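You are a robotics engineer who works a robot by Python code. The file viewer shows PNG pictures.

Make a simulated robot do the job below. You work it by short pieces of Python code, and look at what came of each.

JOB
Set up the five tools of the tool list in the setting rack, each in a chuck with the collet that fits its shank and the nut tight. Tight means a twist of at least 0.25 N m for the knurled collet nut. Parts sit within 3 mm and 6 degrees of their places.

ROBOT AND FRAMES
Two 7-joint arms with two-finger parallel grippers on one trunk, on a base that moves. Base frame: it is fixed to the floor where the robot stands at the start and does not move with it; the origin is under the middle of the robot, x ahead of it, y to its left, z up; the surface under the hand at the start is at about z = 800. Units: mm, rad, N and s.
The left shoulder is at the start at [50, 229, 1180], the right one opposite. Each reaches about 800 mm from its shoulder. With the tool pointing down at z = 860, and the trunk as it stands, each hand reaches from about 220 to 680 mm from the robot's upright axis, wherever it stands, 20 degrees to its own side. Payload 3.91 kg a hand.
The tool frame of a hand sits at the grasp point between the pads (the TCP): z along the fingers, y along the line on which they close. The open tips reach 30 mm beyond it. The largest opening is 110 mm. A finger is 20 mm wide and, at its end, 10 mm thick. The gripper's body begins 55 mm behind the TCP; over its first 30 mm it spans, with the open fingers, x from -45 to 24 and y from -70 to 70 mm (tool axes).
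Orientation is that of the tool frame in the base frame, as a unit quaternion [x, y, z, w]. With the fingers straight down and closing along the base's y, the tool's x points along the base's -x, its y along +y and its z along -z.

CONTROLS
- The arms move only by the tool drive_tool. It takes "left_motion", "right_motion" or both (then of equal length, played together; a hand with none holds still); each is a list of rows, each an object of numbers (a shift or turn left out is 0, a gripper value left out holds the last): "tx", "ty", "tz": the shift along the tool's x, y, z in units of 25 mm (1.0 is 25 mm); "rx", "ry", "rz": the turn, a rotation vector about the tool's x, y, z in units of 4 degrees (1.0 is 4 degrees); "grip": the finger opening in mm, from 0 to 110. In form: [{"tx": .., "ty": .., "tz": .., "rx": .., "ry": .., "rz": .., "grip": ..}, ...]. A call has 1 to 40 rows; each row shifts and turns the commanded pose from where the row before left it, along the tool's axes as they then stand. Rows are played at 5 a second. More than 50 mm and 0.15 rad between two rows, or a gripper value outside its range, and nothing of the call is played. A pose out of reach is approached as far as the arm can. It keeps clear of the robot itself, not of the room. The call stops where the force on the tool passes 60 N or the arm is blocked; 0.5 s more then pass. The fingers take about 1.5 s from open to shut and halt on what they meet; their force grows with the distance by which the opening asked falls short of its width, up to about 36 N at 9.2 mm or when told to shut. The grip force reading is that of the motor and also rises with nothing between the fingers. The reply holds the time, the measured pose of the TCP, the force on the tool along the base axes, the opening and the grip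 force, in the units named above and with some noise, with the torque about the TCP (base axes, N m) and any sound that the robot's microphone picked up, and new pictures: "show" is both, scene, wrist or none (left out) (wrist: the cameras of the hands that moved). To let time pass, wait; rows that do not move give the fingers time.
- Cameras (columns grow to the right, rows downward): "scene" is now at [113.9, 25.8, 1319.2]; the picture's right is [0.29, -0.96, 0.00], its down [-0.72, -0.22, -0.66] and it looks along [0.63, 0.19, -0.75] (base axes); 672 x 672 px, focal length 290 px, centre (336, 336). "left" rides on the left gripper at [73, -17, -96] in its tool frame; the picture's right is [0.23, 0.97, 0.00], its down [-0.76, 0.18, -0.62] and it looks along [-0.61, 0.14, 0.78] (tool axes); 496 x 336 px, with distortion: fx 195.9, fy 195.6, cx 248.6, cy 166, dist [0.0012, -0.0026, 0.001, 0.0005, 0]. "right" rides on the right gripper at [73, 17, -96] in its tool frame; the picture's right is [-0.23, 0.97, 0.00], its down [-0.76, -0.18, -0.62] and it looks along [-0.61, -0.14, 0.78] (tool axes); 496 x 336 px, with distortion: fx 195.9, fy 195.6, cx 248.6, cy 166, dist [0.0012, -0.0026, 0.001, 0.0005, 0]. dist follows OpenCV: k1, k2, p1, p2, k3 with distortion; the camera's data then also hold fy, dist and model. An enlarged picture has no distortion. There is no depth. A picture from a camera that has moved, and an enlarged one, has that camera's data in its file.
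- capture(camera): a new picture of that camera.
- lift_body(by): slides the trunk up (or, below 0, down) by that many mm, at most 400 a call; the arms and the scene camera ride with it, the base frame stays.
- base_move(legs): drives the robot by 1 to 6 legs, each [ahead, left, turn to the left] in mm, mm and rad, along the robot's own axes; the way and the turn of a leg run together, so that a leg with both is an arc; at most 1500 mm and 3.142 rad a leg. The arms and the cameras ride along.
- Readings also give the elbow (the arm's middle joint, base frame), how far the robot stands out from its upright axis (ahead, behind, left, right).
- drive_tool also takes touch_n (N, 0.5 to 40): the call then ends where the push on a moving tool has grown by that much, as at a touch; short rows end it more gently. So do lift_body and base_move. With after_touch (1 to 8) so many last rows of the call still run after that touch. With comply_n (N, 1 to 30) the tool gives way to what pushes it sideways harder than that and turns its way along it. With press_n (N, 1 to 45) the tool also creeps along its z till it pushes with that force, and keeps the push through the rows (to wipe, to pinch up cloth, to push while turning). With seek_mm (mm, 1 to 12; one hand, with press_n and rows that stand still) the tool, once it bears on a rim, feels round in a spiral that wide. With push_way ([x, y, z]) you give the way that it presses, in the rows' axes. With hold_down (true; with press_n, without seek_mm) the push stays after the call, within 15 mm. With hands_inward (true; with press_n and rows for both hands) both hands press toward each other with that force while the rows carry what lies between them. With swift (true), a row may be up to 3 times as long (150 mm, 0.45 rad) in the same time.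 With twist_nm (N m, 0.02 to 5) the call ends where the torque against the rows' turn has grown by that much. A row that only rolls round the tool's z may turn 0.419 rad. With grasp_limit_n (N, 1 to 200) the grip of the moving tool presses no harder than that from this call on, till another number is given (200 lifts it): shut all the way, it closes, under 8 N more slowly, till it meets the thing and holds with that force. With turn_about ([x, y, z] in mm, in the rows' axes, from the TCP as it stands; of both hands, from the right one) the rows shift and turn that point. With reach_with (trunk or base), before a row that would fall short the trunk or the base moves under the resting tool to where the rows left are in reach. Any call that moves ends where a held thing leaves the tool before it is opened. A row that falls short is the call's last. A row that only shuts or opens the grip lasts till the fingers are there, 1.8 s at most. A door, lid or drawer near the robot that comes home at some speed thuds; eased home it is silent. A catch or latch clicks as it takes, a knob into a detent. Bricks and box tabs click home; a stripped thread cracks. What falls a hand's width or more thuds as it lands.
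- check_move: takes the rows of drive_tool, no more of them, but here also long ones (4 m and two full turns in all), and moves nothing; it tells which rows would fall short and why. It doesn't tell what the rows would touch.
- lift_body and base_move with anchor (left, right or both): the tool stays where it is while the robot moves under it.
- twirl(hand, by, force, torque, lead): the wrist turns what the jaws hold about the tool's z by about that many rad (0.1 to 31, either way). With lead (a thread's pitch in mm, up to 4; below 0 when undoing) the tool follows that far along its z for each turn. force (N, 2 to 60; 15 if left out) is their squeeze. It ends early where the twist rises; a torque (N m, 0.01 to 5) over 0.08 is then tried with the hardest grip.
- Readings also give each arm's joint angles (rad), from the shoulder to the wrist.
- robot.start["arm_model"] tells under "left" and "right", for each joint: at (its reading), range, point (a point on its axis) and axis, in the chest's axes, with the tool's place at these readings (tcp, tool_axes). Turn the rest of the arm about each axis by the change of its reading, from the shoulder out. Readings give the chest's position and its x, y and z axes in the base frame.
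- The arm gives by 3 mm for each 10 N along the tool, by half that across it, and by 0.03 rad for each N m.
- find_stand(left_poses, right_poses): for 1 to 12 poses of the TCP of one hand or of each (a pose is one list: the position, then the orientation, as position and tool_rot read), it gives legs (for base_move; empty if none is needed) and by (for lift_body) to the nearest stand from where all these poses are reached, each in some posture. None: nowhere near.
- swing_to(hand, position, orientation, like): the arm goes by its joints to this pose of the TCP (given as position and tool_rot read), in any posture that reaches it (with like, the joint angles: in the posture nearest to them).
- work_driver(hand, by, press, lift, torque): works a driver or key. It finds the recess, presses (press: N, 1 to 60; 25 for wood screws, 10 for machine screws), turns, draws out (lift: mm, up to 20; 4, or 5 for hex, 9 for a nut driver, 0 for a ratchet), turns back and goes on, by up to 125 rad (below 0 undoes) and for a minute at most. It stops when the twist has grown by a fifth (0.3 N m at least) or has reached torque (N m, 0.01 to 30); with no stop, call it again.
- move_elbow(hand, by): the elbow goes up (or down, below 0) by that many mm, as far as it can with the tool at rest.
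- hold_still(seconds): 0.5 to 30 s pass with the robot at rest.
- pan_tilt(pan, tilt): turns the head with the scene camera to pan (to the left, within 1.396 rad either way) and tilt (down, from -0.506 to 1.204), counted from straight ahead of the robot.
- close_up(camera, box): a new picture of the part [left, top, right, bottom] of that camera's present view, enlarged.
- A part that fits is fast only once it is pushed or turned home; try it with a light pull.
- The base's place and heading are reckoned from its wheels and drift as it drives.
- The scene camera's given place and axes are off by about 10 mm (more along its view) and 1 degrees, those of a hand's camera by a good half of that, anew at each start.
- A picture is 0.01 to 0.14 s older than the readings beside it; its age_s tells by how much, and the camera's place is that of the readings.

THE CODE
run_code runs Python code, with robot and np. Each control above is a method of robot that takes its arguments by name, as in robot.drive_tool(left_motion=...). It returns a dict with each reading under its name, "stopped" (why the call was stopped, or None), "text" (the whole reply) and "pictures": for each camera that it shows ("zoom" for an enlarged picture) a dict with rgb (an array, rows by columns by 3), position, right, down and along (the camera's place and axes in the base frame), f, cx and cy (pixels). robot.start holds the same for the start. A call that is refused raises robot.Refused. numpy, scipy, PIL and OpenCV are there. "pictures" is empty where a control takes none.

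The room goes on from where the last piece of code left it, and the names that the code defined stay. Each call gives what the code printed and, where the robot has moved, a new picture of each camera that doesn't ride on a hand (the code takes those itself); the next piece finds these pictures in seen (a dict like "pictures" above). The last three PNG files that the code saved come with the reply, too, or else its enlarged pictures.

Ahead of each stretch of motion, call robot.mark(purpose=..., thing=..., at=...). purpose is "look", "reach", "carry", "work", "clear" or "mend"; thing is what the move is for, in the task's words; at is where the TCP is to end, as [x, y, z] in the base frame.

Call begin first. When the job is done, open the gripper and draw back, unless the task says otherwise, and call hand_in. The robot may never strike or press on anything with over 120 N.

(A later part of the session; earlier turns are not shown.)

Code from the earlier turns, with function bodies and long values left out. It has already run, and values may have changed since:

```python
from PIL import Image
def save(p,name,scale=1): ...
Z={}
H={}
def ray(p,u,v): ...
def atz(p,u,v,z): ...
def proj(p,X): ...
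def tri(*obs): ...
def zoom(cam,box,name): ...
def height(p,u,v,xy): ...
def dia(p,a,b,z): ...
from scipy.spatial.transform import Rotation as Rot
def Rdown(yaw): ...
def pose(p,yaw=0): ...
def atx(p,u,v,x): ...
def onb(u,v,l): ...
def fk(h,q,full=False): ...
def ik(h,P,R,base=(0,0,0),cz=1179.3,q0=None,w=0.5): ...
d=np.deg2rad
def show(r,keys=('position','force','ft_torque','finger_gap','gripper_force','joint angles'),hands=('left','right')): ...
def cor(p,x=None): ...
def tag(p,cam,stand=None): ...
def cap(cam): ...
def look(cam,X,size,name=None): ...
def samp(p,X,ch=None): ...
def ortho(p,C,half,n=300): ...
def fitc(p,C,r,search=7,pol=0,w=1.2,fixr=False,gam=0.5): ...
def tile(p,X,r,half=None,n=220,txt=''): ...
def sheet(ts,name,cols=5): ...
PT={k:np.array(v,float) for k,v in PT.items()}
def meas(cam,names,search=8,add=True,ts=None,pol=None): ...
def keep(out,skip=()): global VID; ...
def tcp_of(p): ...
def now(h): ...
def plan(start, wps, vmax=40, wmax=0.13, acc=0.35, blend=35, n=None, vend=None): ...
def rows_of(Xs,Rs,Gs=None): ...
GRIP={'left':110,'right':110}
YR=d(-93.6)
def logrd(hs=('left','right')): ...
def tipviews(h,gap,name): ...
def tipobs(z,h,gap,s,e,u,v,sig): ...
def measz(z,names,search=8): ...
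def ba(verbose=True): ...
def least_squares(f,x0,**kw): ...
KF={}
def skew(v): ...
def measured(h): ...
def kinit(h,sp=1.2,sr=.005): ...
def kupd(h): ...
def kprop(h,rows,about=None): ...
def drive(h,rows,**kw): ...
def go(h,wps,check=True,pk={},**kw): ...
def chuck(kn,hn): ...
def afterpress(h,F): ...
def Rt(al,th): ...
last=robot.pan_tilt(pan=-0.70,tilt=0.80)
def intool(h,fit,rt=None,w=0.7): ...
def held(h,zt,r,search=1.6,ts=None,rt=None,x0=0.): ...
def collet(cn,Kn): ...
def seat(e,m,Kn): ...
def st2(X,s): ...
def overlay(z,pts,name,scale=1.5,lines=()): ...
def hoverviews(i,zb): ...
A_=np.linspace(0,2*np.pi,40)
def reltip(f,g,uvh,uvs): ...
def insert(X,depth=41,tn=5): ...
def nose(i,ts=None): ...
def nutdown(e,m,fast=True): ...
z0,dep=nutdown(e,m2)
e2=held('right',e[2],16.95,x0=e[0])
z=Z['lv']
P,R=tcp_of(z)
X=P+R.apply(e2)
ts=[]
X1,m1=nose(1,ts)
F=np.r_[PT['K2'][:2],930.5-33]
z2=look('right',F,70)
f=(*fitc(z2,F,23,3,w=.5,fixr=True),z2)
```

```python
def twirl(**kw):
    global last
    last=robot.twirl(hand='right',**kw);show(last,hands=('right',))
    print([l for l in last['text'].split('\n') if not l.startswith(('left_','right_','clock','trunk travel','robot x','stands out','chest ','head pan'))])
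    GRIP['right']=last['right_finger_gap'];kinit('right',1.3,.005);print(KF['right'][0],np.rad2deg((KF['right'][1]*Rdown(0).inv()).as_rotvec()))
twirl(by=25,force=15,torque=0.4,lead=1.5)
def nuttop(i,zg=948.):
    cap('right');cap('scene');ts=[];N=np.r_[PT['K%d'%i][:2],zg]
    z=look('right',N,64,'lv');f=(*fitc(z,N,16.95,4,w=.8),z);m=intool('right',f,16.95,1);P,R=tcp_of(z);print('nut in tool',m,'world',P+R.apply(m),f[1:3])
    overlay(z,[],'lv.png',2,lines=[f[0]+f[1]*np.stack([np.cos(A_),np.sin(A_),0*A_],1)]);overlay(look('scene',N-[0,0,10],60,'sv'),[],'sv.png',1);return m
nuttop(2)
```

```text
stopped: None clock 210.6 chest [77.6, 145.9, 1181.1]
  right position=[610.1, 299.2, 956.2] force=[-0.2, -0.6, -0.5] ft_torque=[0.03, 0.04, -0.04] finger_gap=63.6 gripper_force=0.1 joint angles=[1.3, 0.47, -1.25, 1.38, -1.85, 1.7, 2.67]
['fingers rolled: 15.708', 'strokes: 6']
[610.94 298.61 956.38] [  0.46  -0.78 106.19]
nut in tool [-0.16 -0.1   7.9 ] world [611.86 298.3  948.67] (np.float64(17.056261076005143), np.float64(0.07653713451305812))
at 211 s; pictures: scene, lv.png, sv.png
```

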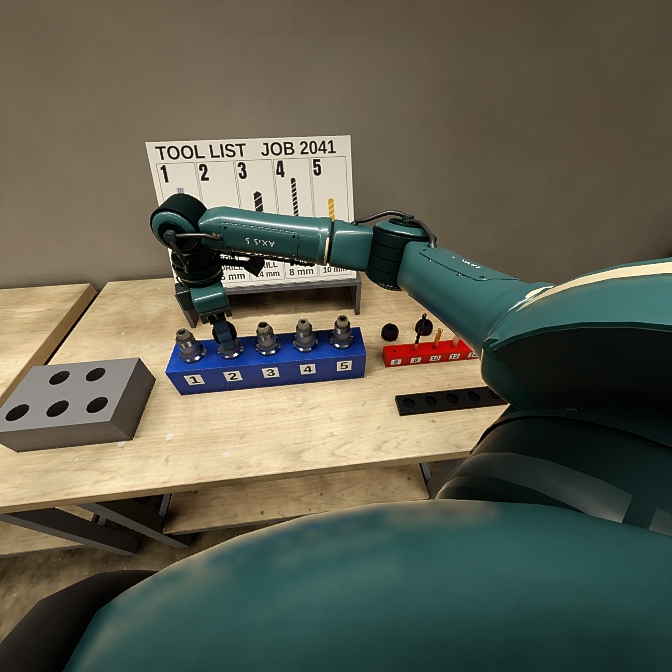

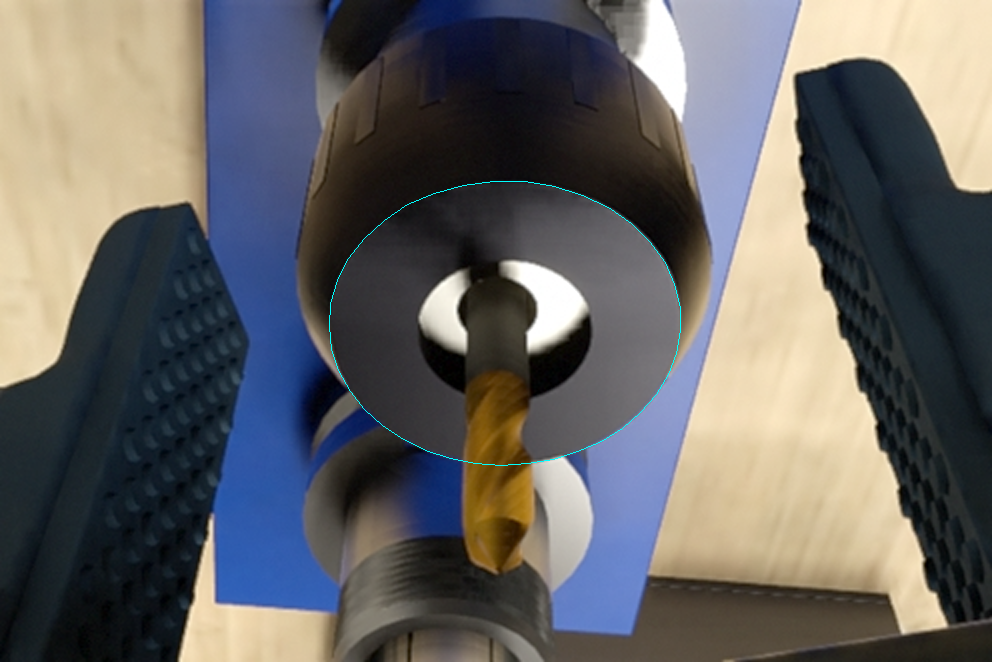

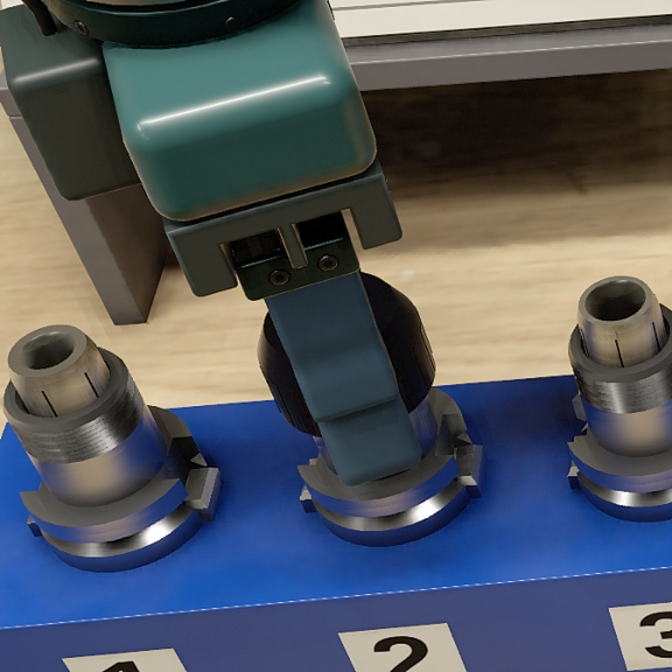

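```python
def yaw_of(h='right'): return (KF[h][1]*Rdown(0).inv()).as_euler('zyx')[0]
def rollrows(a,step=0.41,lead=0.,grip=None,ease=True):
    n=max(1,int(np.ceil(abs(a)/step)))
    w=np.ones(n)
    if ease and n>=3:
        n=int(np.ceil(abs(a)/step+1));w=np.ones(n);w[0]=w[-1]=.5
    w=w/w.sum()*a;rows=[dict(rz=float(np.rad2deg(x)/4)) for x in w]
    if lead:
        for r,x in zip(rows,w): r['tz']=float(lead*x/2/np.pi/25)
    if grip is not None:
        for r in rows: r['grip']=grip
    return rows
def tz_now(): return last['right_ft_torque'][2]
q7=lambda: last['right_joint angles'][6]
m=np.array([-.16,-.1,7.9])
drive('right',rollrows(-3.4,grip=50))
m=nuttop(2)
drive('right',[dict(tx=m[0]*.8/25,ty=m[1]*.8/25,grip=46),dict(grip=0)] if np.abs(m[:2]).max()>.8 else [dict(grip=0)],grasp_limit_n=15)
a0=q7();drive('right',rollrows(3.4,.2,1.5,ease=False),twist_nm=0.08);print('turned',q7()-a0,'torque',tz_now())
```

```text
stopped: None clock 213.0 chest [77.6, 145.9, 1181.1]
  right position=[610.7, 300.0, 957.2] force=[0.2, -0.2, -0.2] ft_torque=[0.03, 0.0, 0.02] finger_gap=50.5 gripper_force=0.1 joint angles=[1.41, 0.49, -1.43, 1.38, -1.72, 1.6, -0.71]
   ["right joints allow a turn about the tool's z of: [3.665, -2.269]"]
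   meas [610.93 299.18 957.09] miss [-0.02  0.57  0.71] [-0.07  0.11  0.06]
nut in tool [-1.73 -0.39  9.42] world [611.7  296.78 947.54] (np.float64(16.88003700675784), np.float64(0.04051646855377585))
stopped: None clock 213.8 chest [77.6, 146.0, 1181.1]
  right position=[611.3, 298.3, 957.4] force=[0.7, 1.1, 0.0] ft_torque=[-0.1, 0.0, 0.04] finger_gap=40.9 gripper_force=13.6 joint angles=[1.41, 0.5, -1.43, 1.38, -1.72, 1.6, -0.71]
   ["right joints allow a turn about the tool's z of: [3.665, -2.269]"]
   meas [611.74 297.79 957.42] miss [0.36 0.15 0.6 ] [-0.01  0.04  0.15]
stopped: stopped in row 7 (right hand): the torque grew by the amount asked; the commanded pose is now the measured one clock 215.6 chest [77.5, 145.9, 1181.1]
  right position=[611.0, 298.1, 956.6] force=[-0.3, -1.2, -0.4] ft_torque=[-0.02, -0.06, -0.11] finger_gap=40.3 gripper_force=12.3 joint angles=[1.38, 0.49, -1.38, 1.39, -1.76, 1.62, 0.39]
   ["right joints allow a turn about the tool's z of: [2.618, -3.316]", 'stopped in row 7 (right hand): the torque grew by the amount asked; the commanded pose is now the measured one']
   meas [610.66 297.59 956.82] miss [-0.84 -0.11  0.6 ] [ -0.31  -1.8  131.99]
turned 1.097 torque -0.11
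at 216 s; pictures: scene, lv.png, sv.png
```

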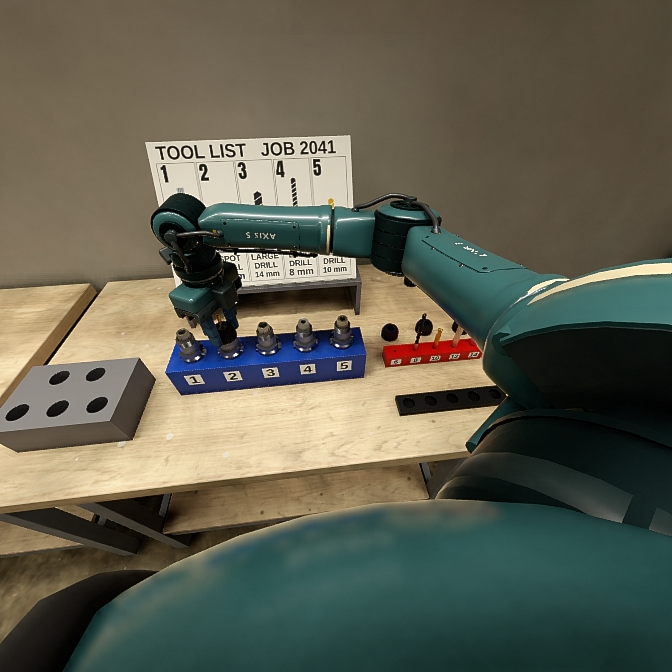

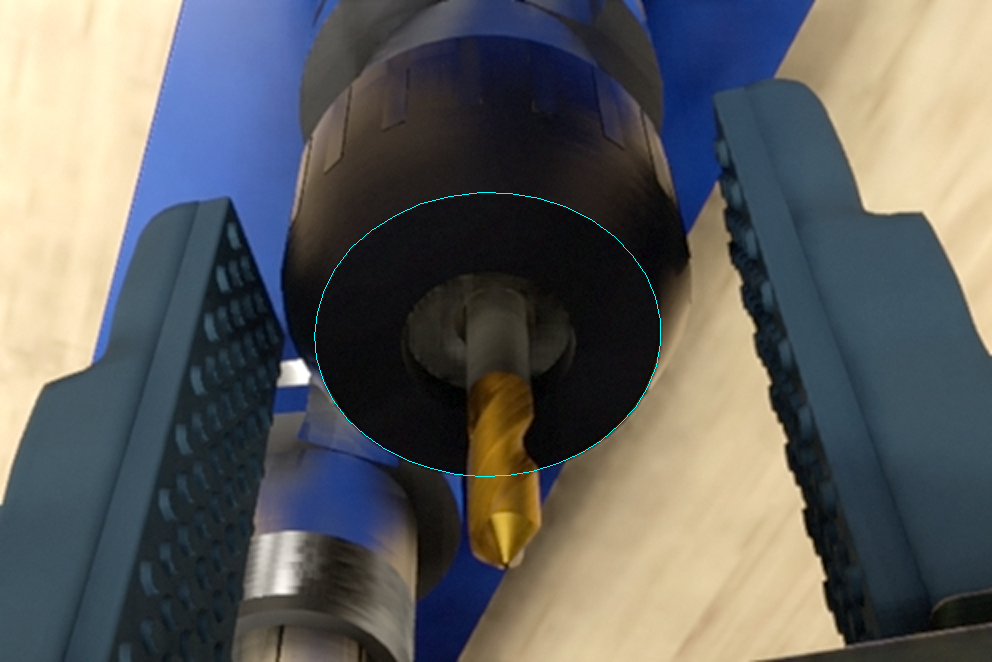

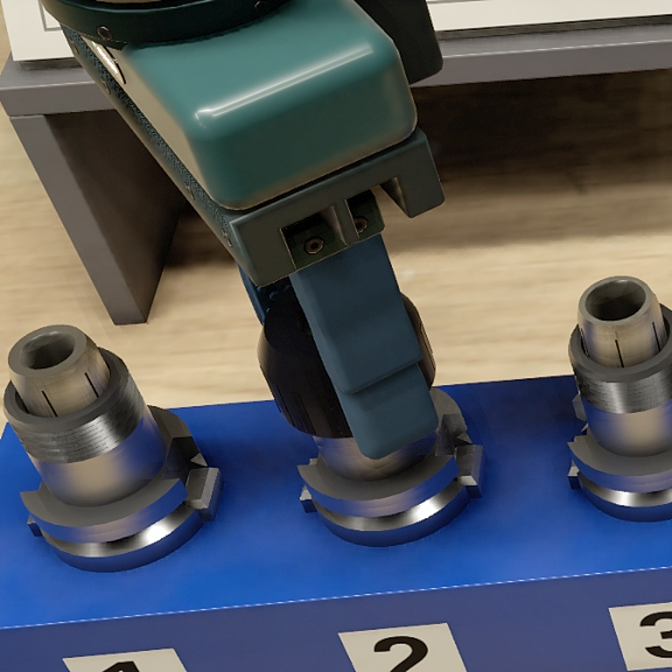

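```python
kinit('right',1,.005)
drive('right',[dict(grip=0)],grasp_limit_n=200)
a0=q7();LOG=[]
for k in range(8):
    drive('right',[dict(rz=np.rad2deg(.025)/4)]*2+[{'tz':0}]*2,twist_nm=0.6)
    LOG.append((round(q7()-a0,3),tz_now()))
    if tz_now()>0.38 or last['stopped']: break
print(LOG)
```

```text
stopped: None clock 216.1 chest [77.6, 145.9, 1181.1]
  right position=[610.9, 298.2, 956.6] force=[-0.4, 0.9, -0.3] ft_torque=[0.05, -0.02, 0.03] finger_gap=40.0 gripper_force=35.1 joint angles=[1.38, 0.49, -1.38, 1.39, -1.76, 1.62, 0.39]
   ["right joints allow a turn about the tool's z of: [2.618, -3.316]"]
stopped: None clock 217.0 chest [77.6, 146.0, 1181.1]
  right position=[611.2, 298.6, 956.6] force=[-0.7, 0.7, 0.5] ft_torque=[-0.06, -0.12, 0.08] finger_gap=40.0 gripper_force=34.8 joint angles=[1.38, 0.49, -1.38, 1.39, -1.76, 1.62, 0.43]
   ["right joints allow a turn about the tool's z of: [2.618, -3.316]"]
   meas [610.8  297.89 956.56] miss [ 0.14  0.3  -0.26] [-0.01  0.09  0.5 ]
stopped: None clock 217.9 chest [77.5, 146.0, 1181.1]
  right position=[610.9, 298.5, 956.6] force=[-0.7, 0.5, 0.2] ft_torque=[-0.04, -0.09, 0.09] finger_gap=40.0 gripper_force=34.5 joint angles=[1.38, 0.49, -1.38, 1.39, -1.76, 1.62, 0.48]
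   ["right joints allow a turn about the tool's z of: [2.618, -3.491]"]
   meas [610.51 297.34 957.01] miss [-0.21 -0.4   0.31] [-0.01 -0.15  0.16]
stopped: None clock 218.8 chest [77.4, 145.9, 1181.1]
  right position=[611.1, 298.3, 956.7] force=[-1.2, 1.0, 2.0] ft_torque=[-0.01, -0.05, 0.12] finger_gap=40.0 gripper_force=34.6 joint angles=[1.37, 0.49, -1.37, 1.39, -1.76, 1.62, 0.53]
   ["right joints allow a turn about the tool's z of: [2.443, -3.491]"]
   meas [611.11 297.89 956.39] miss [ 0.46  0.28 -0.42] [ 0.09 -0.01  0.22]
stopped: None clock 219.7 chest [77.3, 146.0, 1181.1]
  right position=[611.1, 298.4, 956.7] force=[-2.5, 1.9, -0.2] ft_torque=[0.0, 0.01, 0.15] finger_gap=40.0 gripper_force=35.0 joint angles=[1.37, 0.49, -1.37, 1.39, -1.76, 1.63, 0.58]
   ["right joints allow a turn about the tool's z of: [2.443, -3.491]"]
   meas [610.8  298.16 956.61] miss [ 0.04  0.49 -0.15] [-0.02  0.09  0.3 ]
stopped: None clock 220.6 chest [77.3, 146.0, 1181.1]
  right position=[611.1, 298.5, 956.7] force=[-2.7, 0.6, 1.0] ft_torque=[-0.02, -0.03, 0.16] finger_gap=40.0 gripper_force=34.8 joint angles=[1.37, 0.49, -1.37, 1.38, -1.76, 1.63, 0.63]
   ["right joints allow a turn about the tool's z of: [2.443, -3.491]"]
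   meas [611.15 298.17 956.92] miss [0.38 0.43 0.18] [0.01 0.07 0.05]
stopped: None clock 221.5 chest [77.4, 145.9, 1181.1]
  right position=[611.4, 298.5, 956.8] force=[-1.2, 0.0, 0.1] ft_torque=[0.0, -0.05, 0.19] finger_gap=40.0 gripper_force=34.9 joint angles=[1.37, 0.49, -1.36, 1.38, -1.76, 1.63, 0.67]
   ["right joints allow a turn about the tool's z of: [2.269, -3.665]"]
   meas [611.23 298.5  957.04] miss [0.42 0.71 0.29] [-0.08  0.34  0.22]
stopped: None clock 222.4 chest [77.6, 145.9, 1181.1]
  right position=[611.1, 298.6, 956.7] force=[-0.8, 0.6, 1.0] ft_torque=[0.02, -0.07, 0.14] finger_gap=40.0 gripper_force=35.0 joint angles=[1.37, 0.49, -1.36, 1.38, -1.77, 1.63, 0.72]
   ["right joints allow a turn about the tool's z of: [2.269, -3.665]"]
   meas [610.71 298.08 956.5 ] miss [-0.16  0.19 -0.3 ] [-0.18  0.1   0.24]
stopped: None clock 223.3 chest [77.6, 145.9, 1181.1]
  right position=[611.1, 298.6, 956.7] force=[-0.9, 0.6, 0.3] ft_torque=[-0.07, -0.17, 0.2] finger_gap=40.0 gripper_force=35.4 joint angles=[1.37, 0.49, -1.36, 1.38, -1.77, 1.64, 0.78]
   ["right joints allow a turn about the tool's z of: [2.269, -3.665]"]
   meas [611.22 298.3  957.05] miss [0.37 0.38 0.28] [-0.06  0.05  0.16]
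[(0.041, 0.08), (0.095, 0.09), (0.14, 0.12), (0.189, 0.15), (0.241, 0.16), (0.287, 0.19), (0.337, 0.14), (0.39, 0.2)]
at 223 s; pictures: scene
```

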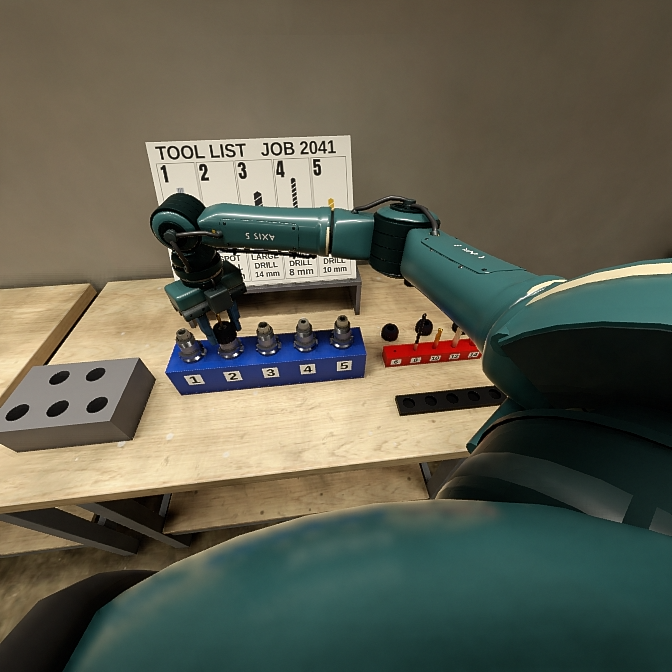

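```python
drive('right',rollrows(.55,.11,1.5,ease=False)+[{'tz':0}]*3,twist_nm=0.4)
print(q7()-a0,tz_now())
e3=held('right',9,16.95,search=2.5)
overlay(look('right',PT['C2']+[0,0,0],70,'lv'),[],'lv.png',2);cap('scene');overlay(look('scene',PT['C2']+[0,0,-20],80,'sv'),[],'sv.png',1)
```

```text
stopped: None clock 225.8 chest [77.6, 146.0, 1181.1]
  right position=[610.9, 298.4, 956.8] force=[-0.1, 0.5, -0.5] ft_torque=[0.03, -0.06, 0.18] finger_gap=40.0 gripper_force=34.5 joint angles=[1.35, 0.49, -1.33, 1.39, -1.79, 1.65, 1.33]
   ["right joints allow a turn about the tool's z of: [1.745, -4.189]"]
   meas [610.83 297.13 956.71] miss [-0.07 -0.84  0.03] [ 0.11 -0.17 -0.04]
0.9410000000000001 0.18
held [ 0.49 -0.19  9.05] r 16.94 e 0.07
at 226 s; pictures: scene, lv.png, sv.png
```

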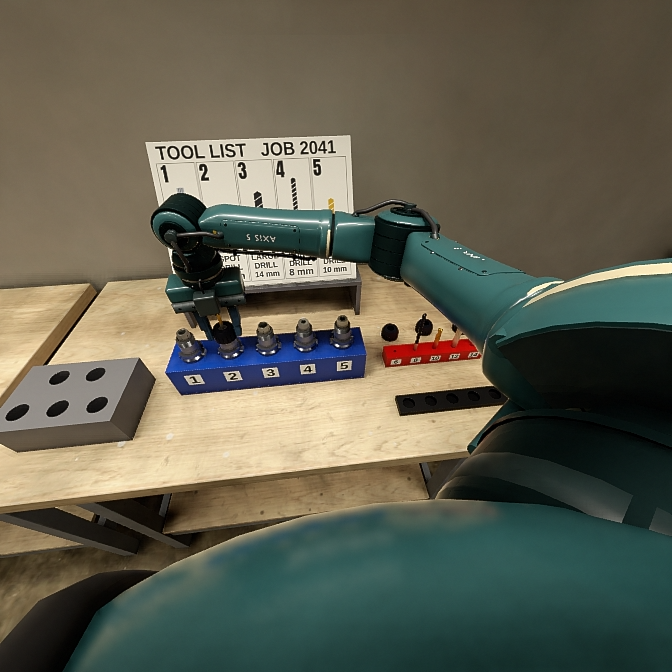

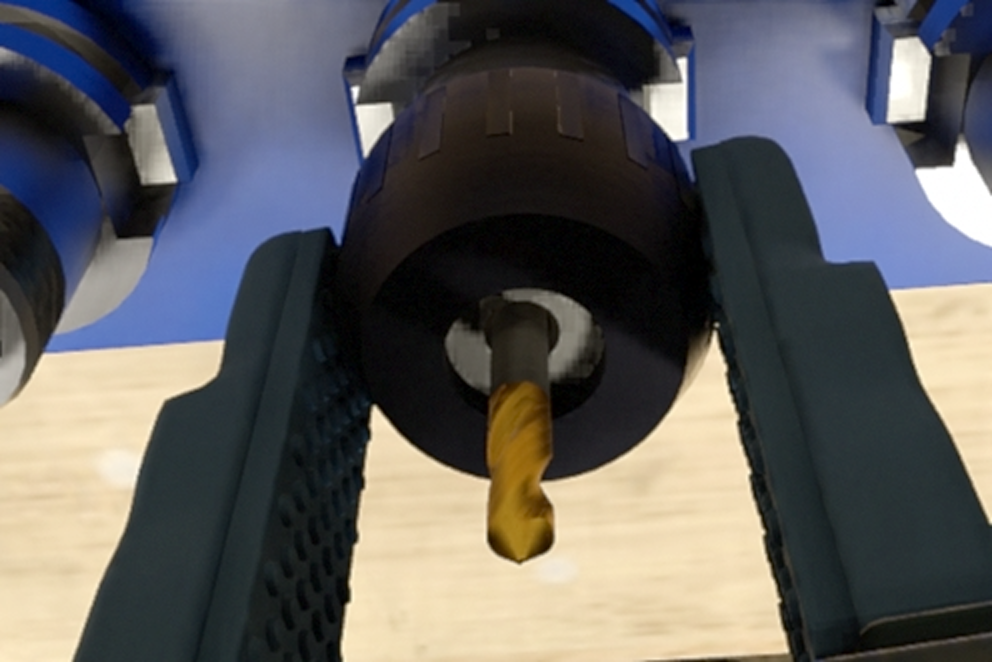

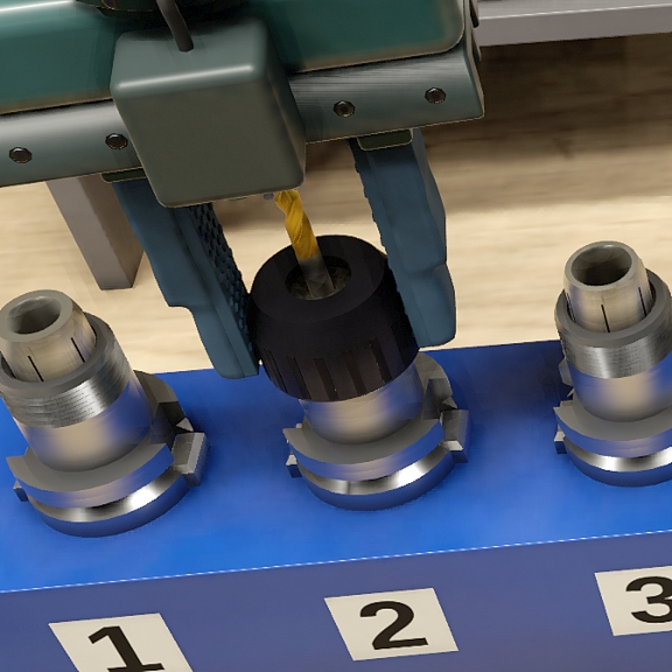

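```python
def toolview(zt=20,size=60):
    P,R=now('right');z=look('right',P+R.apply([0,0,zt]),size);return z
def unroll(z,c,r=21.,z0=12,z1=24,aa=(-60,60)):
    P,R=tcp_of(z);a=np.deg2rad(np.linspace(*aa,600)+13);h=np.linspace(z1,z0,80)
    X=np.stack([c[0]+r*np.cos(a)[None]+0*h[:,None],c[1]+r*np.sin(a)[None]+0*h[:,None],c[2]+h[:,None]+0*a[None]],-1)
    im=samp(z,P+R.apply(X.reshape(-1,3)).reshape(X.shape));return (np.clip(im/np.percentile(im,99),0,1)**.8*255).astype(np.uint8)
za=toolview();a1=q7()
drive('right',rollrows(.6,.06,1.5,ease=False),twist_nm=0.17)
print(q7()-a1,tz_now())
zb=toolview();Image.fromarray(np.vstack([unroll(za,e3),unroll(zb,e3)])).resize((1200,320)).save('u.png')
```

```text
stopped: stopped in row 2 (right hand): the torque grew by the amount asked; the commanded pose is now the measured one clock 226.6 chest [77.5, 145.9, 1181.1]
  right position=[611.0, 298.5, 956.8] force=[-1.6, 0.2, 0.7] ft_torque=[-0.02, -0.05, -0.1] finger_gap=40.0 gripper_force=34.8 joint angles=[1.35, 0.48, -1.33, 1.38, -1.79, 1.65, 1.35]
   ["right joints allow a turn about the tool's z of: [1.745, -4.363]", 'stopped in row 2 (right hand): the torque grew by the amount asked; the commanded pose is now the measured one']
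   meas [610.98 298.05 956.89] miss [0.09 0.18 0.35] [-0.18 -0.41 32.8 ]
0.02499999999999991 -0.1
at 227 s; pictures: scene, u.png
```

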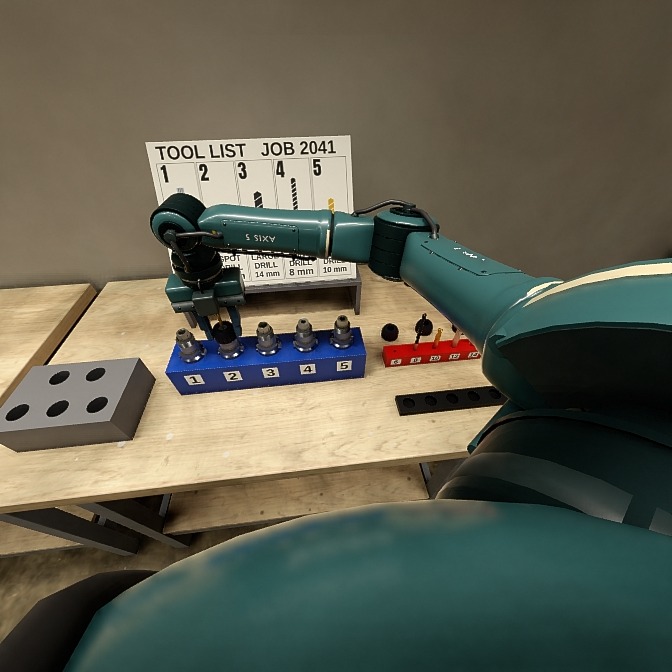

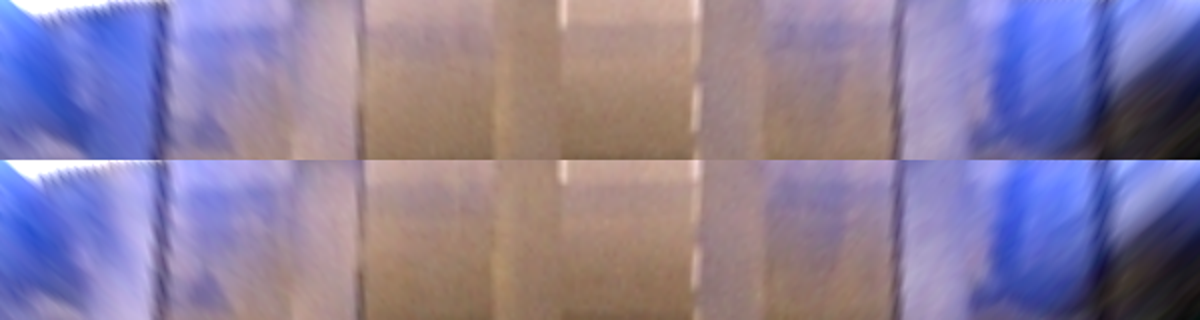

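```python
kinit('right',1,.005);a1=q7();print('start torque',tz_now())
drive('right',rollrows(.5,.025,1.5,ease=False),twist_nm=0.55)
print(q7()-a1,tz_now())
zc=toolview();Image.fromarray(np.vstack([unroll(zb,e3),unroll(zc,e3)])).resize((1200,320)).save('u.png')
```

```text
start torque -0.1
stopped: stopped in row 16 (right hand): the torque grew by the amount asked; the commanded pose is now the measured one clock 230.9 chest [77.5, 146.0, 1181.1]
  right position=[610.8, 298.6, 956.8] force=[-0.8, 0.4, 0.4] ft_torque=[-0.08, -0.02, -0.05] finger_gap=40.0 gripper_force=35.1 joint angles=[1.34, 0.48, -1.31, 1.38, -1.8, 1.67, 1.68]
   ["right joints allow a turn about the tool's z of: [1.396, -4.712]", 'stopped in row 16 (right hand): the torque grew by the amount asked; the commanded pose is now the measured one']
   meas [610.19 298.05 956.93] miss [-0.79  0.01  0.16] [-0.17  0.05  9.75]
0.32600000000000007 -0.05
at 231 s; pictures: scene, u.png
```

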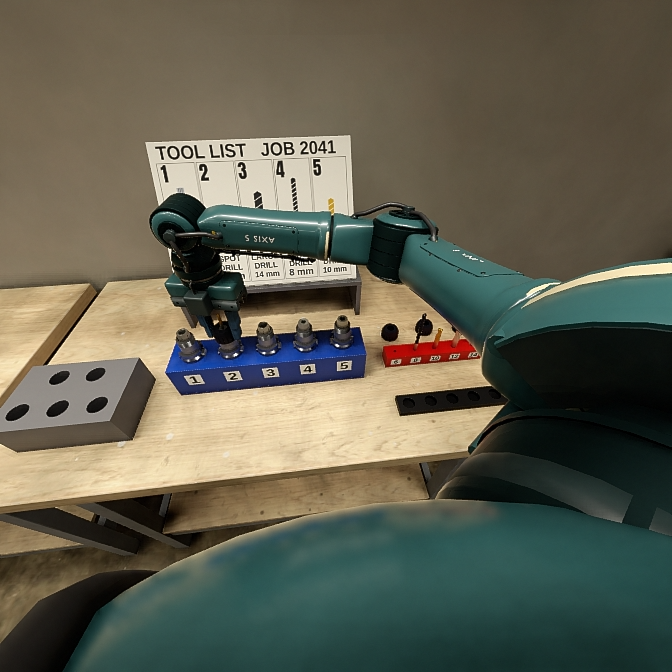

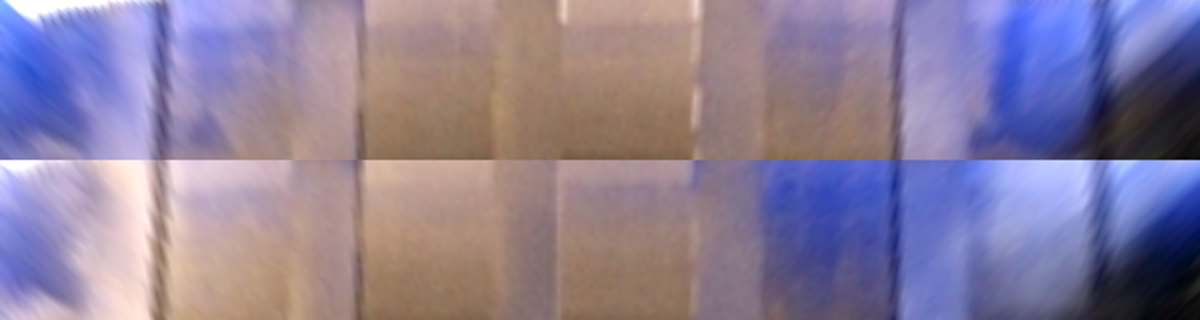

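```python
kinit('right',1,.005)
def getnut(nn,via,zg=10,gap=56):
    P=KF['right'][0].copy();n=PT[nn];g=np.array([n[0]-.5,n[1]+.3,n[2]+zg])
    robot.mark(purpose='reach',thing='collet nut',at=list(g))
    go('right',via+[(g+[0,0,150],Rdown(YR),gap),(g,None,None)],pk=dict(blend=[20]*len(via)+[45],acc=.3,wmax=.14))
    ts=[];P,R=now('right');o=meas('right',[nn],search=4,ts=ts);e=intool('right',o[nn],16.95);print('in tool',e);sheet(ts,'s.png',1)
    assert np.abs(e[:2]).max()<4 and o[nn][2]<.15 and abs(o[nn][1]-16.95)<.3
    return e
def gripnut(e):
    if np.abs(e[:2]).max()>.8: drive('right',[dict(tx=e[0]*.8/25,ty=e[1]*.8/25,grip=50),dict(grip=0)],grasp_limit_n=200);x0=.2*e[0]
    else: drive('right',[dict(grip=0)],grasp_limit_n=200);x0=e[0]
    assert 39<last['right_finger_gap']<43
    return held('right',e[2],16.95,x0=x0,search=2.2)
P=KF['right'][0].copy()
robot.mark(purpose='clear',thing='collet nut',at=[P[0],P[1],1025])
drive('right',[dict(grip=54)])
e=getnut('n1',[((P[0],P[1],1030),None,None)])
cap('scene');overlay(look('scene',PT['C2']+[0,0,-10],70,'sv'),[],'sv.png',1)
```

```text
stopped: None clock 231.6 chest [77.6, 145.9, 1181.1]
  right position=[610.9, 298.6, 956.9] force=[0.4, 0.1, 0.2] ft_torque=[0.0, -0.02, 0.01] finger_gap=54.1 gripper_force=0.1 joint angles=[1.34, 0.48, -1.31, 1.38, -1.8, 1.67, 1.68]
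   ["right joints allow a turn about the tool's z of: [1.396, -4.712]"]
stopped: None clock 236.4 chest [77.6, 145.9, 1181.1]
  right position=[672.5, -63.5, 834.0] force=[0.3, 0.0, -0.2] ft_torque=[0.0, -0.01, -0.02] finger_gap=55.2 gripper_force=0.0 joint angles=[0.97, 1.33, -1.34, 1.54, -1.7, 1.21, -0.76]
   ["right joints allow a turn about the tool's z of: [3.665, -2.094]"]
   meas [672.73 -63.64 834.65] miss [ 2.88 -1.21 -0.39] [0.42 0.03 0.19]
right n1 [669.53 -63.22 825.04] d [-0.82 -0.49] r 17.26 e 0.03
in tool [ 1.24 -3.2   8.88]
Traceback (most recent call last):
  File "code66", line 18, in <module>
    e=getnut('n1',[((P[0],P[1],1030),None,None)])
  File "code66", line 8, in getnut
    assert np.abs(e[:2]).max()<4 and o[nn][2]<.15 and abs(o[nn][1]-16.95)<.3
           ^^^^^^^^^^^^^^^^^^^^^^^^^^^^^^^^^^^^^^^^^^^^^^^^^^^^^^^^^^^^^^^^^
AssertionError
at 236 s; pictures: scene, s.png
```

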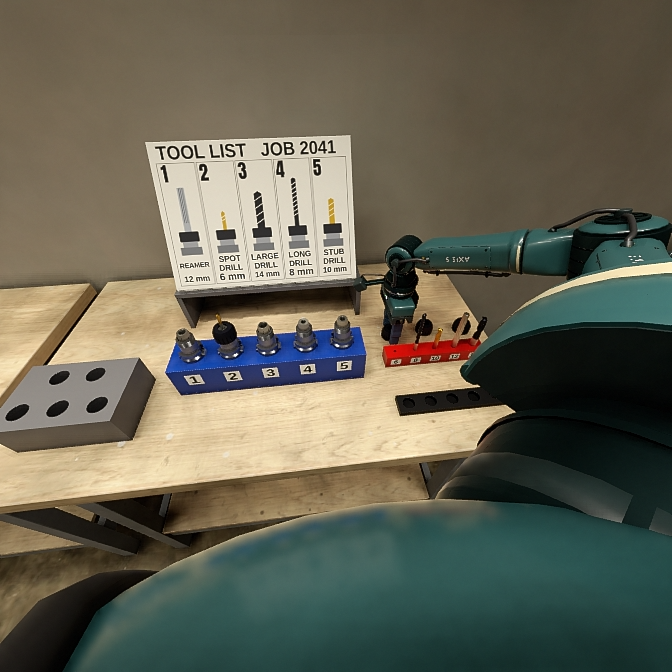

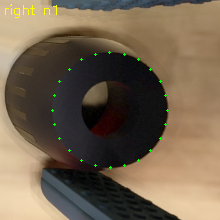

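```python
e=gripnut(np.array([1.24,-3.2,8.9]))
TT={1:(614.75,373.3),2:(611.02,299.07),3:(606.95,224.42),4:(602.61,148.72),5:(598.3,73.6)}
cap('scene');ts=[];o=meas('scene',['T3','T4','T5'],search=2.5,ts=ts)
TT[5]=tuple(np.array(TT[4])+(o['T5'][0]-o['T4'][0])[:2]);print(TT[5])
def carrynut(e,i,zb,via):
    P=KF['right'][0].copy();t=np.array([TT[i][0]+.5,TT[i][1]-.3,zb+e[2]+26])-Rdown(YR).apply([e[0],e[1],0])
    robot.mark(purpose='carry',thing='collet nut',at=[t[0],t[1],927+26+e[2]])
    go('right',[((P[0],P[1],max(t[2]+10,1000)),Rdown(YR),None)]+via+[(t+[0,0,16],None,None),(t,None,None)],pk=dict(blend=[55]+[30]*len(via)+[12],acc=.25))
    return aimnut(e,i)
def aimnut(e,i):
    ts=[];e=held('right',e[2],16.95,x0=e[0],ts=ts);P,R=tcp_of(H['right']);ms=[]
    if i>1:
        j=i-1
        try:
            Xn,_=nose(j,ts);ms.append(R.inv().apply(Xn+np.r_[np.array(TT[i])-TT[j],0]-P));print('via neighbour',ms[-1])
        except Exception as ex: print(ex)
    F=np.r_[TT[i],930.8-33];z2=look('right',F,70);f=(*fitc(z2,F,23,3,w=.5,fixr=True),z2);ts.append(tile(z2,f[0],f[1]));mf=intool('right',f)-[0,0,33];print('via flange',mf,f[1:3])
    Xn,mn=nose(i,ts);sheet(ts,'s.png',4)
    return e,ms,mf,mn
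e,ms,mf,mn=carrynut(e,4,952,[])
```

```text
stopped: None clock 237.4 chest [77.6, 145.9, 1181.1]
  right position=[669.9, -61.7, 835.1] force=[0.5, -0.2, 0.2] ft_torque=[0.05, 0.0, 0.05] finger_gap=41.0 gripper_force=35.7 joint angles=[0.96, 1.33, -1.34, 1.56, -1.7, 1.21, -0.75]
   ["right joints allow a turn about the tool's z of: [3.665, -2.269]"]
   meas [669.62 -62.03 834.73] miss [-0.09 -0.14  0.24] [ 0.32  0.   -0.03]
held [-0.22 -0.15  8.87] r 16.96 e 0.02
scene T3 [607.14 224.26 930.3 ] d [-1.02  0.82] r 15.06 e 0.18
scene T4 [602.76 148.53 930.3 ] d [-1.25  0.86] r 14.99 e 0.11
scene T5 [598.67  73.41 930.3 ] d [-1.09  1.03] r 15.13 e 0.15
(np.float64(598.5269513550217), np.float64(73.59264281553325))
stopped: None clock 240.6 chest [76.8, 146.2, 1183.8]
  right position=[602.5, 150.2, 985.7] force=[0.3, -0.8, -1.6] ft_torque=[0.05, -0.01, -0.02] finger_gap=41.0 gripper_force=35.5 joint angles=[1.29, 0.94, -1.23, 1.81, -1.7, 1.71, -0.15]
   ["right joints allow a turn about the tool's z of: [3.142, -2.793]"]
   meas [602.74 149.85 985.39] miss [-0.53  1.22 -1.48] [-0.15  0.02  0.22]
held [ 0.04 -0.11  8.42] r 17.05 e 0.04
nose 3 [606.46 223.11 930.8 ] in tool [73.82 -0.81 54.11] r 14.93 e 0.04
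via neighbour [-2.01 -0.7  54.29]
via flange [-2.05 -0.69 54.29] (np.float64(23.011686510167323), np.float64(0.06079073824121542))
nose 4 [602.45 149.49 930.8 ] in tool [ 0.08 -0.49 54.28] r 15.02 e 0.12
at 241 s; pictures: scene, s.png
```

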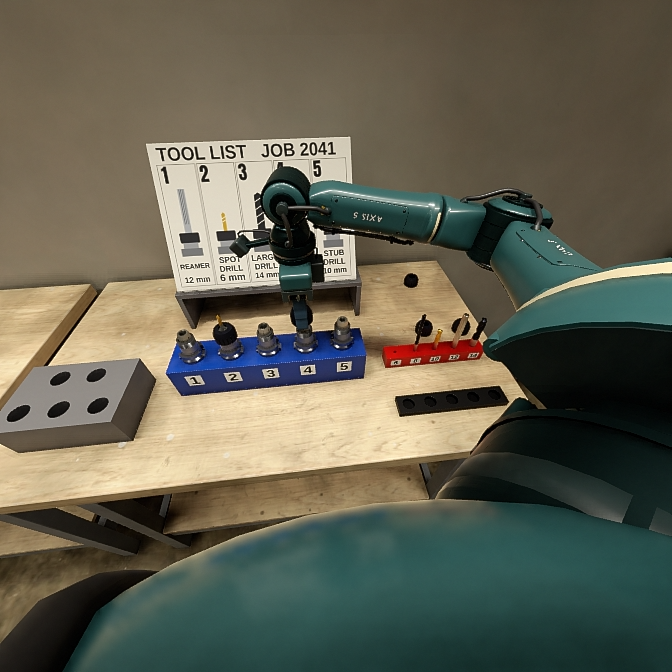

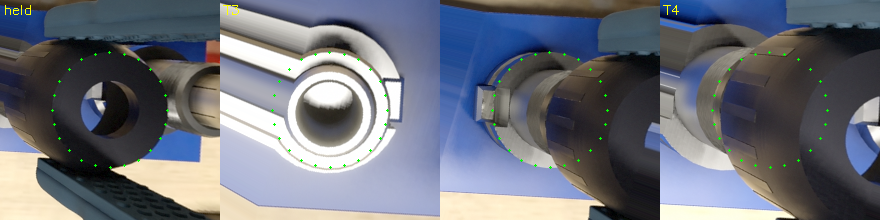

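```python
m=(ms[0]+mf)/2;e=np.array([-.1,-.12,8.6])
def nutdown(e,m,fast=True):
    P,R=KF['right'][:2];P=P.copy();t=P+R.apply((m-e)*[.95,.95,0]);gap=m[2]-(e[2]+26);z0=measured('right')[0][2]-gap
    if fast and gap>30:
        go('right',[((t[0],t[1],P[2]-min(12,gap/3)),None,None),((t[0],t[1],P[2]-gap+8),None,None)],pk=dict(vmax=20,blend=6))
        P=KF['right'][0].copy();wp=[((P[0],P[1],P[2]-17),None,None)]
    else: wp=[((t[0],t[1],P[2]-min(6,gap/2)),None,None),((t[0],t[1],P[2]-gap-9),None,None)]
    go('right',wp,pk=dict(vmax=3.5,acc=1,blend=2.5),touch_n=5)
    dep=z0-measured('right')[0][2];print('nut rim below the nose by',dep);return z0,dep
z0,dep=nutdown(e,m)
r_=aimnut(e,4)
```

```text
stopped: stopped in row 10 (right hand): the force on the tool changed by as much as was asked; the commanded pose now lies on the row's line, as far along as the tool got clock 243.2 chest [75.3, 146.2, 1180.8]
  right position=[602.7, 148.8, 960.6] force=[-2.4, -0.7, 0.9] ft_torque=[0.05, 0.06, -0.01] finger_gap=41.0 gripper_force=35.8 joint angles=[1.28, 0.96, -1.29, 1.81, -1.72, 1.65, -0.16]
   ["right joints allow a turn about the tool's z of: [3.142, -2.793]", "stopped in row 10 (right hand): the force on the tool changed by as much as was asked; the commanded pose now lies on the row's line, as far along as the tool got"]
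   meas [602.85 148.03 960.65] miss [0.51 0.66 2.92] [0.18 0.12 0.16]
nut rim below the nose by 5.056074144393051
held [-0.03 -0.13  8.5 ] r 16.97 e 0.04
nose 3 [606.84 222.77 930.8 ] in tool [75.57 -0.53 29.98] r 15.01 e 0.05
via neighbour [-0.26 -0.37 29.9 ]
via flange [-0.57 -0.16 29.89] (np.float64(23.03423858651786), np.float64(0.07797504571525625))
nose 4 [606.83 149.9  930.8 ] in tool [ 2.83  3.78 29.88] r 15.00 e 0.19
at 243 s; pictures: scene, s.png
```

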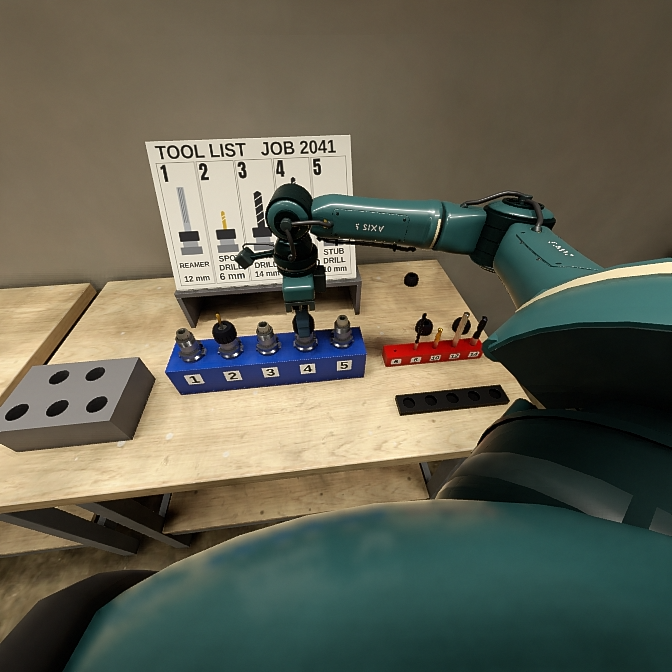

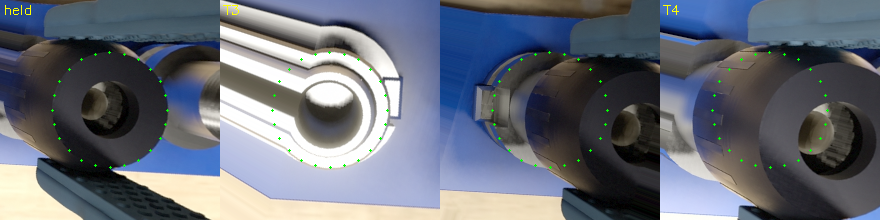

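```python
def first_stroke(e):
    a=q7();drive('right',rollrows(2.72-a),press_n=5,twist_nm=0.15,turn_about=[float(e[0]),float(e[1]),0])
    if last['stopped']: kinit('right',1,.005)
    else: afterpress('right',4)
    return q7()-a
def stroke(back,fwd,tw=0.09,lim=20):
    drive('right',[dict(grip=49)]+rollrows(-back)+[dict(grip=0)],grasp_limit_n=lim)
    a=q7();drive('right',rollrows(fwd,lead=1.5),twist_nm=tw)
    if last['stopped']: kinit('right',1,.005)
    print('  stroke',round(q7()-a,2),'z',last['right_position'][2]);return q7()-a
robot.mark(purpose='work',thing='collet nut',at=[602.7,148.5,956.5])
tot=first_stroke(e);print('total',tot)
assert not last['stopped']
for k in range(2):
    tot+=stroke(5.4,5.4);print('total',tot)
    if last['stopped']: break
print(held('right',8.6,16.95,search=2.5),measured('right')[0])
```

```text
stopped: None clock 245.5 chest [75.0, 146.2, 1180.9]
  right position=[602.6, 149.6, 961.0] force=[-3.3, 0.6, 3.7] ft_torque=[-0.02, 0.02, 0.04] finger_gap=41.0 gripper_force=36.1 joint angles=[1.15, 0.92, -1.12, 1.81, -1.79, 1.74, 2.71]
   ["right joints allow a turn about the tool's z of: [0.349, -5.585]"]
   meas [603.01 149.15 960.21] miss [ 0.71  1.71 -0.48] [-0.27 -0.   -0.12]
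total 2.867
stopped: None clock 250.4 chest [75.9, 146.1, 1177.4]
  right position=[603.7, 148.8, 958.4] force=[-2.4, 0.9, -0.1] ft_torque=[0.0, 0.01, 0.05] finger_gap=40.3 gripper_force=18.9 joint angles=[1.34, 0.96, -1.36, 1.81, -1.7, 1.62, -2.67]
   ["right joints allow a turn about the tool's z of: [5.76, -0.349]"]
   meas [603.47 148.84 958.01] miss [ 1.03  1.08 -1.01] [ 0.1  -0.01 -0.14]
stopped: None clock 253.8 chest [76.1, 146.7, 1182.5]
  right position=[603.0, 150.0, 957.9] force=[-1.6, 2.6, 1.8] ft_torque=[-0.02, 0.02, 0.04] finger_gap=40.3 gripper_force=17.9 joint angles=[1.12, 0.92, -1.09, 1.81, -1.81, 1.73, 2.7]
   ["right joints allow a turn about the tool's z of: [0.349, -5.585]"]
   meas [602.97 149.1  957.5 ] miss [0.34 1.16 0.64] [ 0.3   0.04 -0.07]
  stroke 5.37 z 957.9
total 8.241
stopped: None clock 258.9 chest [76.2, 147.7, 1179.5]
  right position=[603.3, 148.8, 956.8] force=[-2.1, 2.6, 0.7] ft_torque=[0.02, 0.02, 0.05] finger_gap=41.4 gripper_force=17.5 joint angles=[1.31, 0.96, -1.33, 1.81, -1.71, 1.62, -2.67]
   ["right joints allow a turn about the tool's z of: [5.76, -0.349]"]
   meas [604.21 148.63 956.83] miss [ 1.53  0.53 -0.22] [ 0.33  0.2  -0.11]
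stopped: None clock 262.3 chest [75.8, 145.3, 1181.6]
  right position=[603.6, 149.0, 956.6] force=[-2.9, 2.9, 1.7] ft_torque=[-0.01, 0.03, 0.08] finger_gap=41.1 gripper_force=18.0 joint angles=[1.13, 0.92, -1.1, 1.81, -1.8, 1.73, 2.71]
   ["right joints allow a turn about the tool's z of: [0.349, -5.585]"]
   meas [603.32 149.08 956.24] miss [0.44 0.92 0.55] [ 0.16  0.13 -0.39]
  stroke 5.39 z 956.6
total 13.626999999999999
held [-0.21 -0.1   7.16] r 17.28 e 0.04
[-0.21 -0.1   7.16] [603.32 149.08 956.24]
at 262 s; pictures: scene, 654_zoom.png
```

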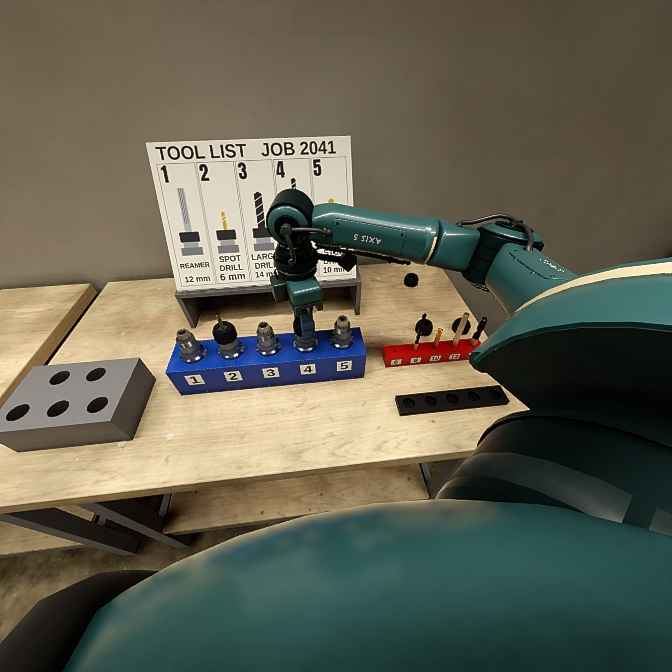

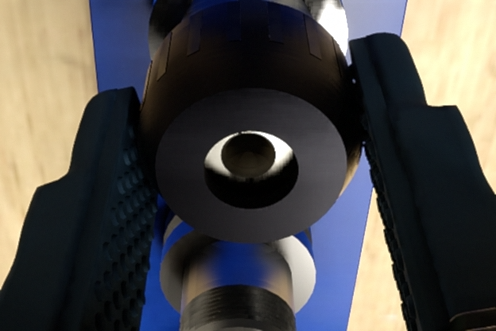

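```python
def laststroke(back,fast,slow,tw=0.08,lim=20,step=.2):
    drive('right',[dict(grip=49)]+rollrows(-back)+[dict(grip=0)],grasp_limit_n=lim)
    a=q7();rows=(rollrows(fast,lead=1.5,ease=False) if fast>0 else [])+rollrows(slow,step,lead=1.5,ease=False)
    drive('right',rows,twist_nm=tw)
    if last['stopped']: kinit('right',1,.005)
    print('  stroke',round(q7()-a,2),'z',last['right_position'][2]);return q7()-a
tot+=laststroke(5.4,2.4,3.0);print('total',tot)
print(held('right',7.2,16.95,search=2.5),measured('right')[0])
```

```text
stopped: None clock 266.8 chest [75.8, 145.1, 1182.0]
  right position=[604.0, 148.8, 956.2] force=[-3.0, 1.8, -0.6] ft_torque=[0.0, 0.01, 0.04] finger_gap=41.2 gripper_force=17.7 joint angles=[1.3, 0.96, -1.34, 1.81, -1.71, 1.61, -2.67]
   ["right joints allow a turn about the tool's z of: [5.76, -0.349]"]
   meas [603.44 148.83 955.85] miss [0.5  0.57 0.06] [ 0.11  0.14 -0.13]
stopped: stopped in row 21 (right hand): the torque grew by the amount asked; the commanded pose is now the measured one clock 271.6 chest [77.0, 145.8, 1179.4]
  right position=[602.4, 149.9, 954.9] force=[-1.1, 0.0, -0.4] ft_torque=[-0.01, 0.04, -0.1] finger_gap=41.4 gripper_force=20.8 joint angles=[1.13, 0.92, -1.11, 1.81, -1.8, 1.73, 2.59]
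   ["right joints allow a turn about the tool's z of: [0.349, -5.585]", 'stopped in row 21 (right hand): the torque grew by the amount asked; the commanded pose is now the measured one']
   meas [602.81 149.47 954.52] miss [-0.18  1.16  0.01] [0.07 0.27 6.75]
  stroke 5.26 z 954.9
total 18.889
held [-0.24 -0.04  6.5 ] r 17.11 e 0.05
[-0.24 -0.04  6.5 ] [602.81 149.47 954.52]
at 272 s; pictures: scene, 663_zoom.png
```

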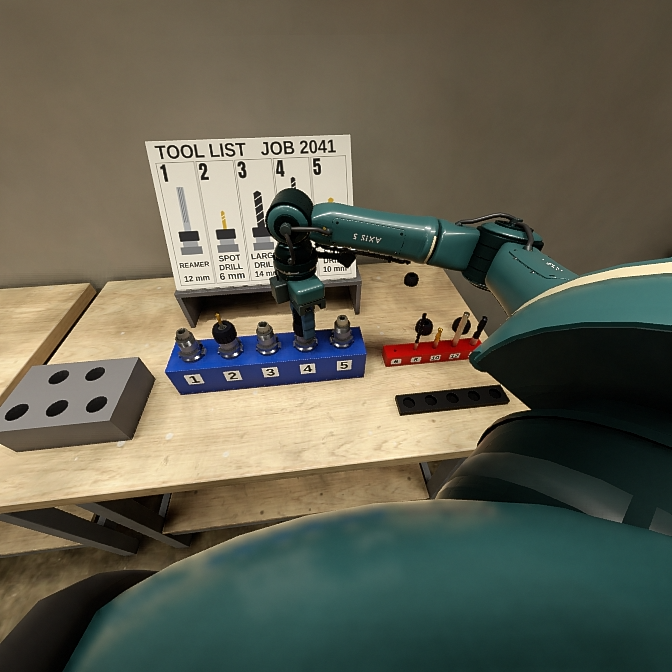

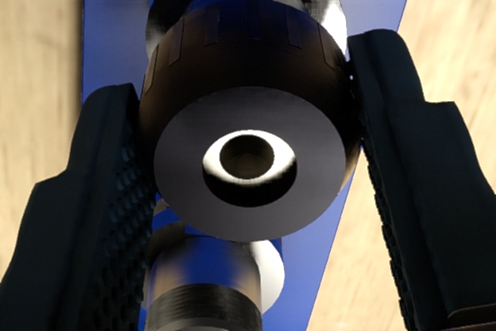

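```python
drive('right',rollrows(-.35,.2,lead=1.5,ease=False))
P=KF['right'][0].copy()
robot.mark(purpose='clear',thing='collet nut',at=[P[0],P[1],1015])
drive('right',[dict(grip=56)])
def Rf(al,th): return Rt(al,th)*Rot.from_euler('z',np.pi)
RF=Rf(d(-14),d(30));n=PT['n4'];gp=np.array([n[0],n[1],814.5]);g=gp-RF.apply([0,0,24])
wps=[((P[0],P[1],1015),None,None),((690,-130,1010),Rf(d(-30),d(12)),62),(g+[-8,0,75],RF,62),(g+[0,0,38],RF,62)]
rows=plan((KF['right'][0],KF['right'][1],56),wps+[(g,RF,62)],blend=[20,60,25,5],acc=.3,wmax=.14)
print(len(rows),robot.check_move(right_motion=rows)['text'])
```

```text
stopped: None clock 272.4 chest [76.7, 145.8, 1179.4]
  right position=[602.2, 149.9, 954.9] force=[-2.7, 0.7, -0.3] ft_torque=[0.01, -0.02, -0.07] finger_gap=41.4 gripper_force=21.5 joint angles=[1.14, 0.92, -1.13, 1.81, -1.79, 1.72, 2.24]
   ["right joints allow a turn about the tool's z of: [0.698, -5.236]"]
   meas [602.38 149.51 955.22] miss [-0.43  0.03  0.61] [-0.   -0.01  0.25]
stopped: None clock 272.9 chest [77.0, 145.8, 1179.4]
  right position=[602.6, 149.8, 955.0] force=[0.7, 0.8, 0.1] ft_torque=[-0.01, 0.0, 0.03] finger_gap=56.7 gripper_force=0.1 joint angles=[1.14, 0.92, -1.13, 1.81, -1.79, 1.72, 2.23]
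   ["right joints allow a turn about the tool's z of: [0.698, -5.236]"]
19 every row is in reach
at 273 s; pictures: scene
```

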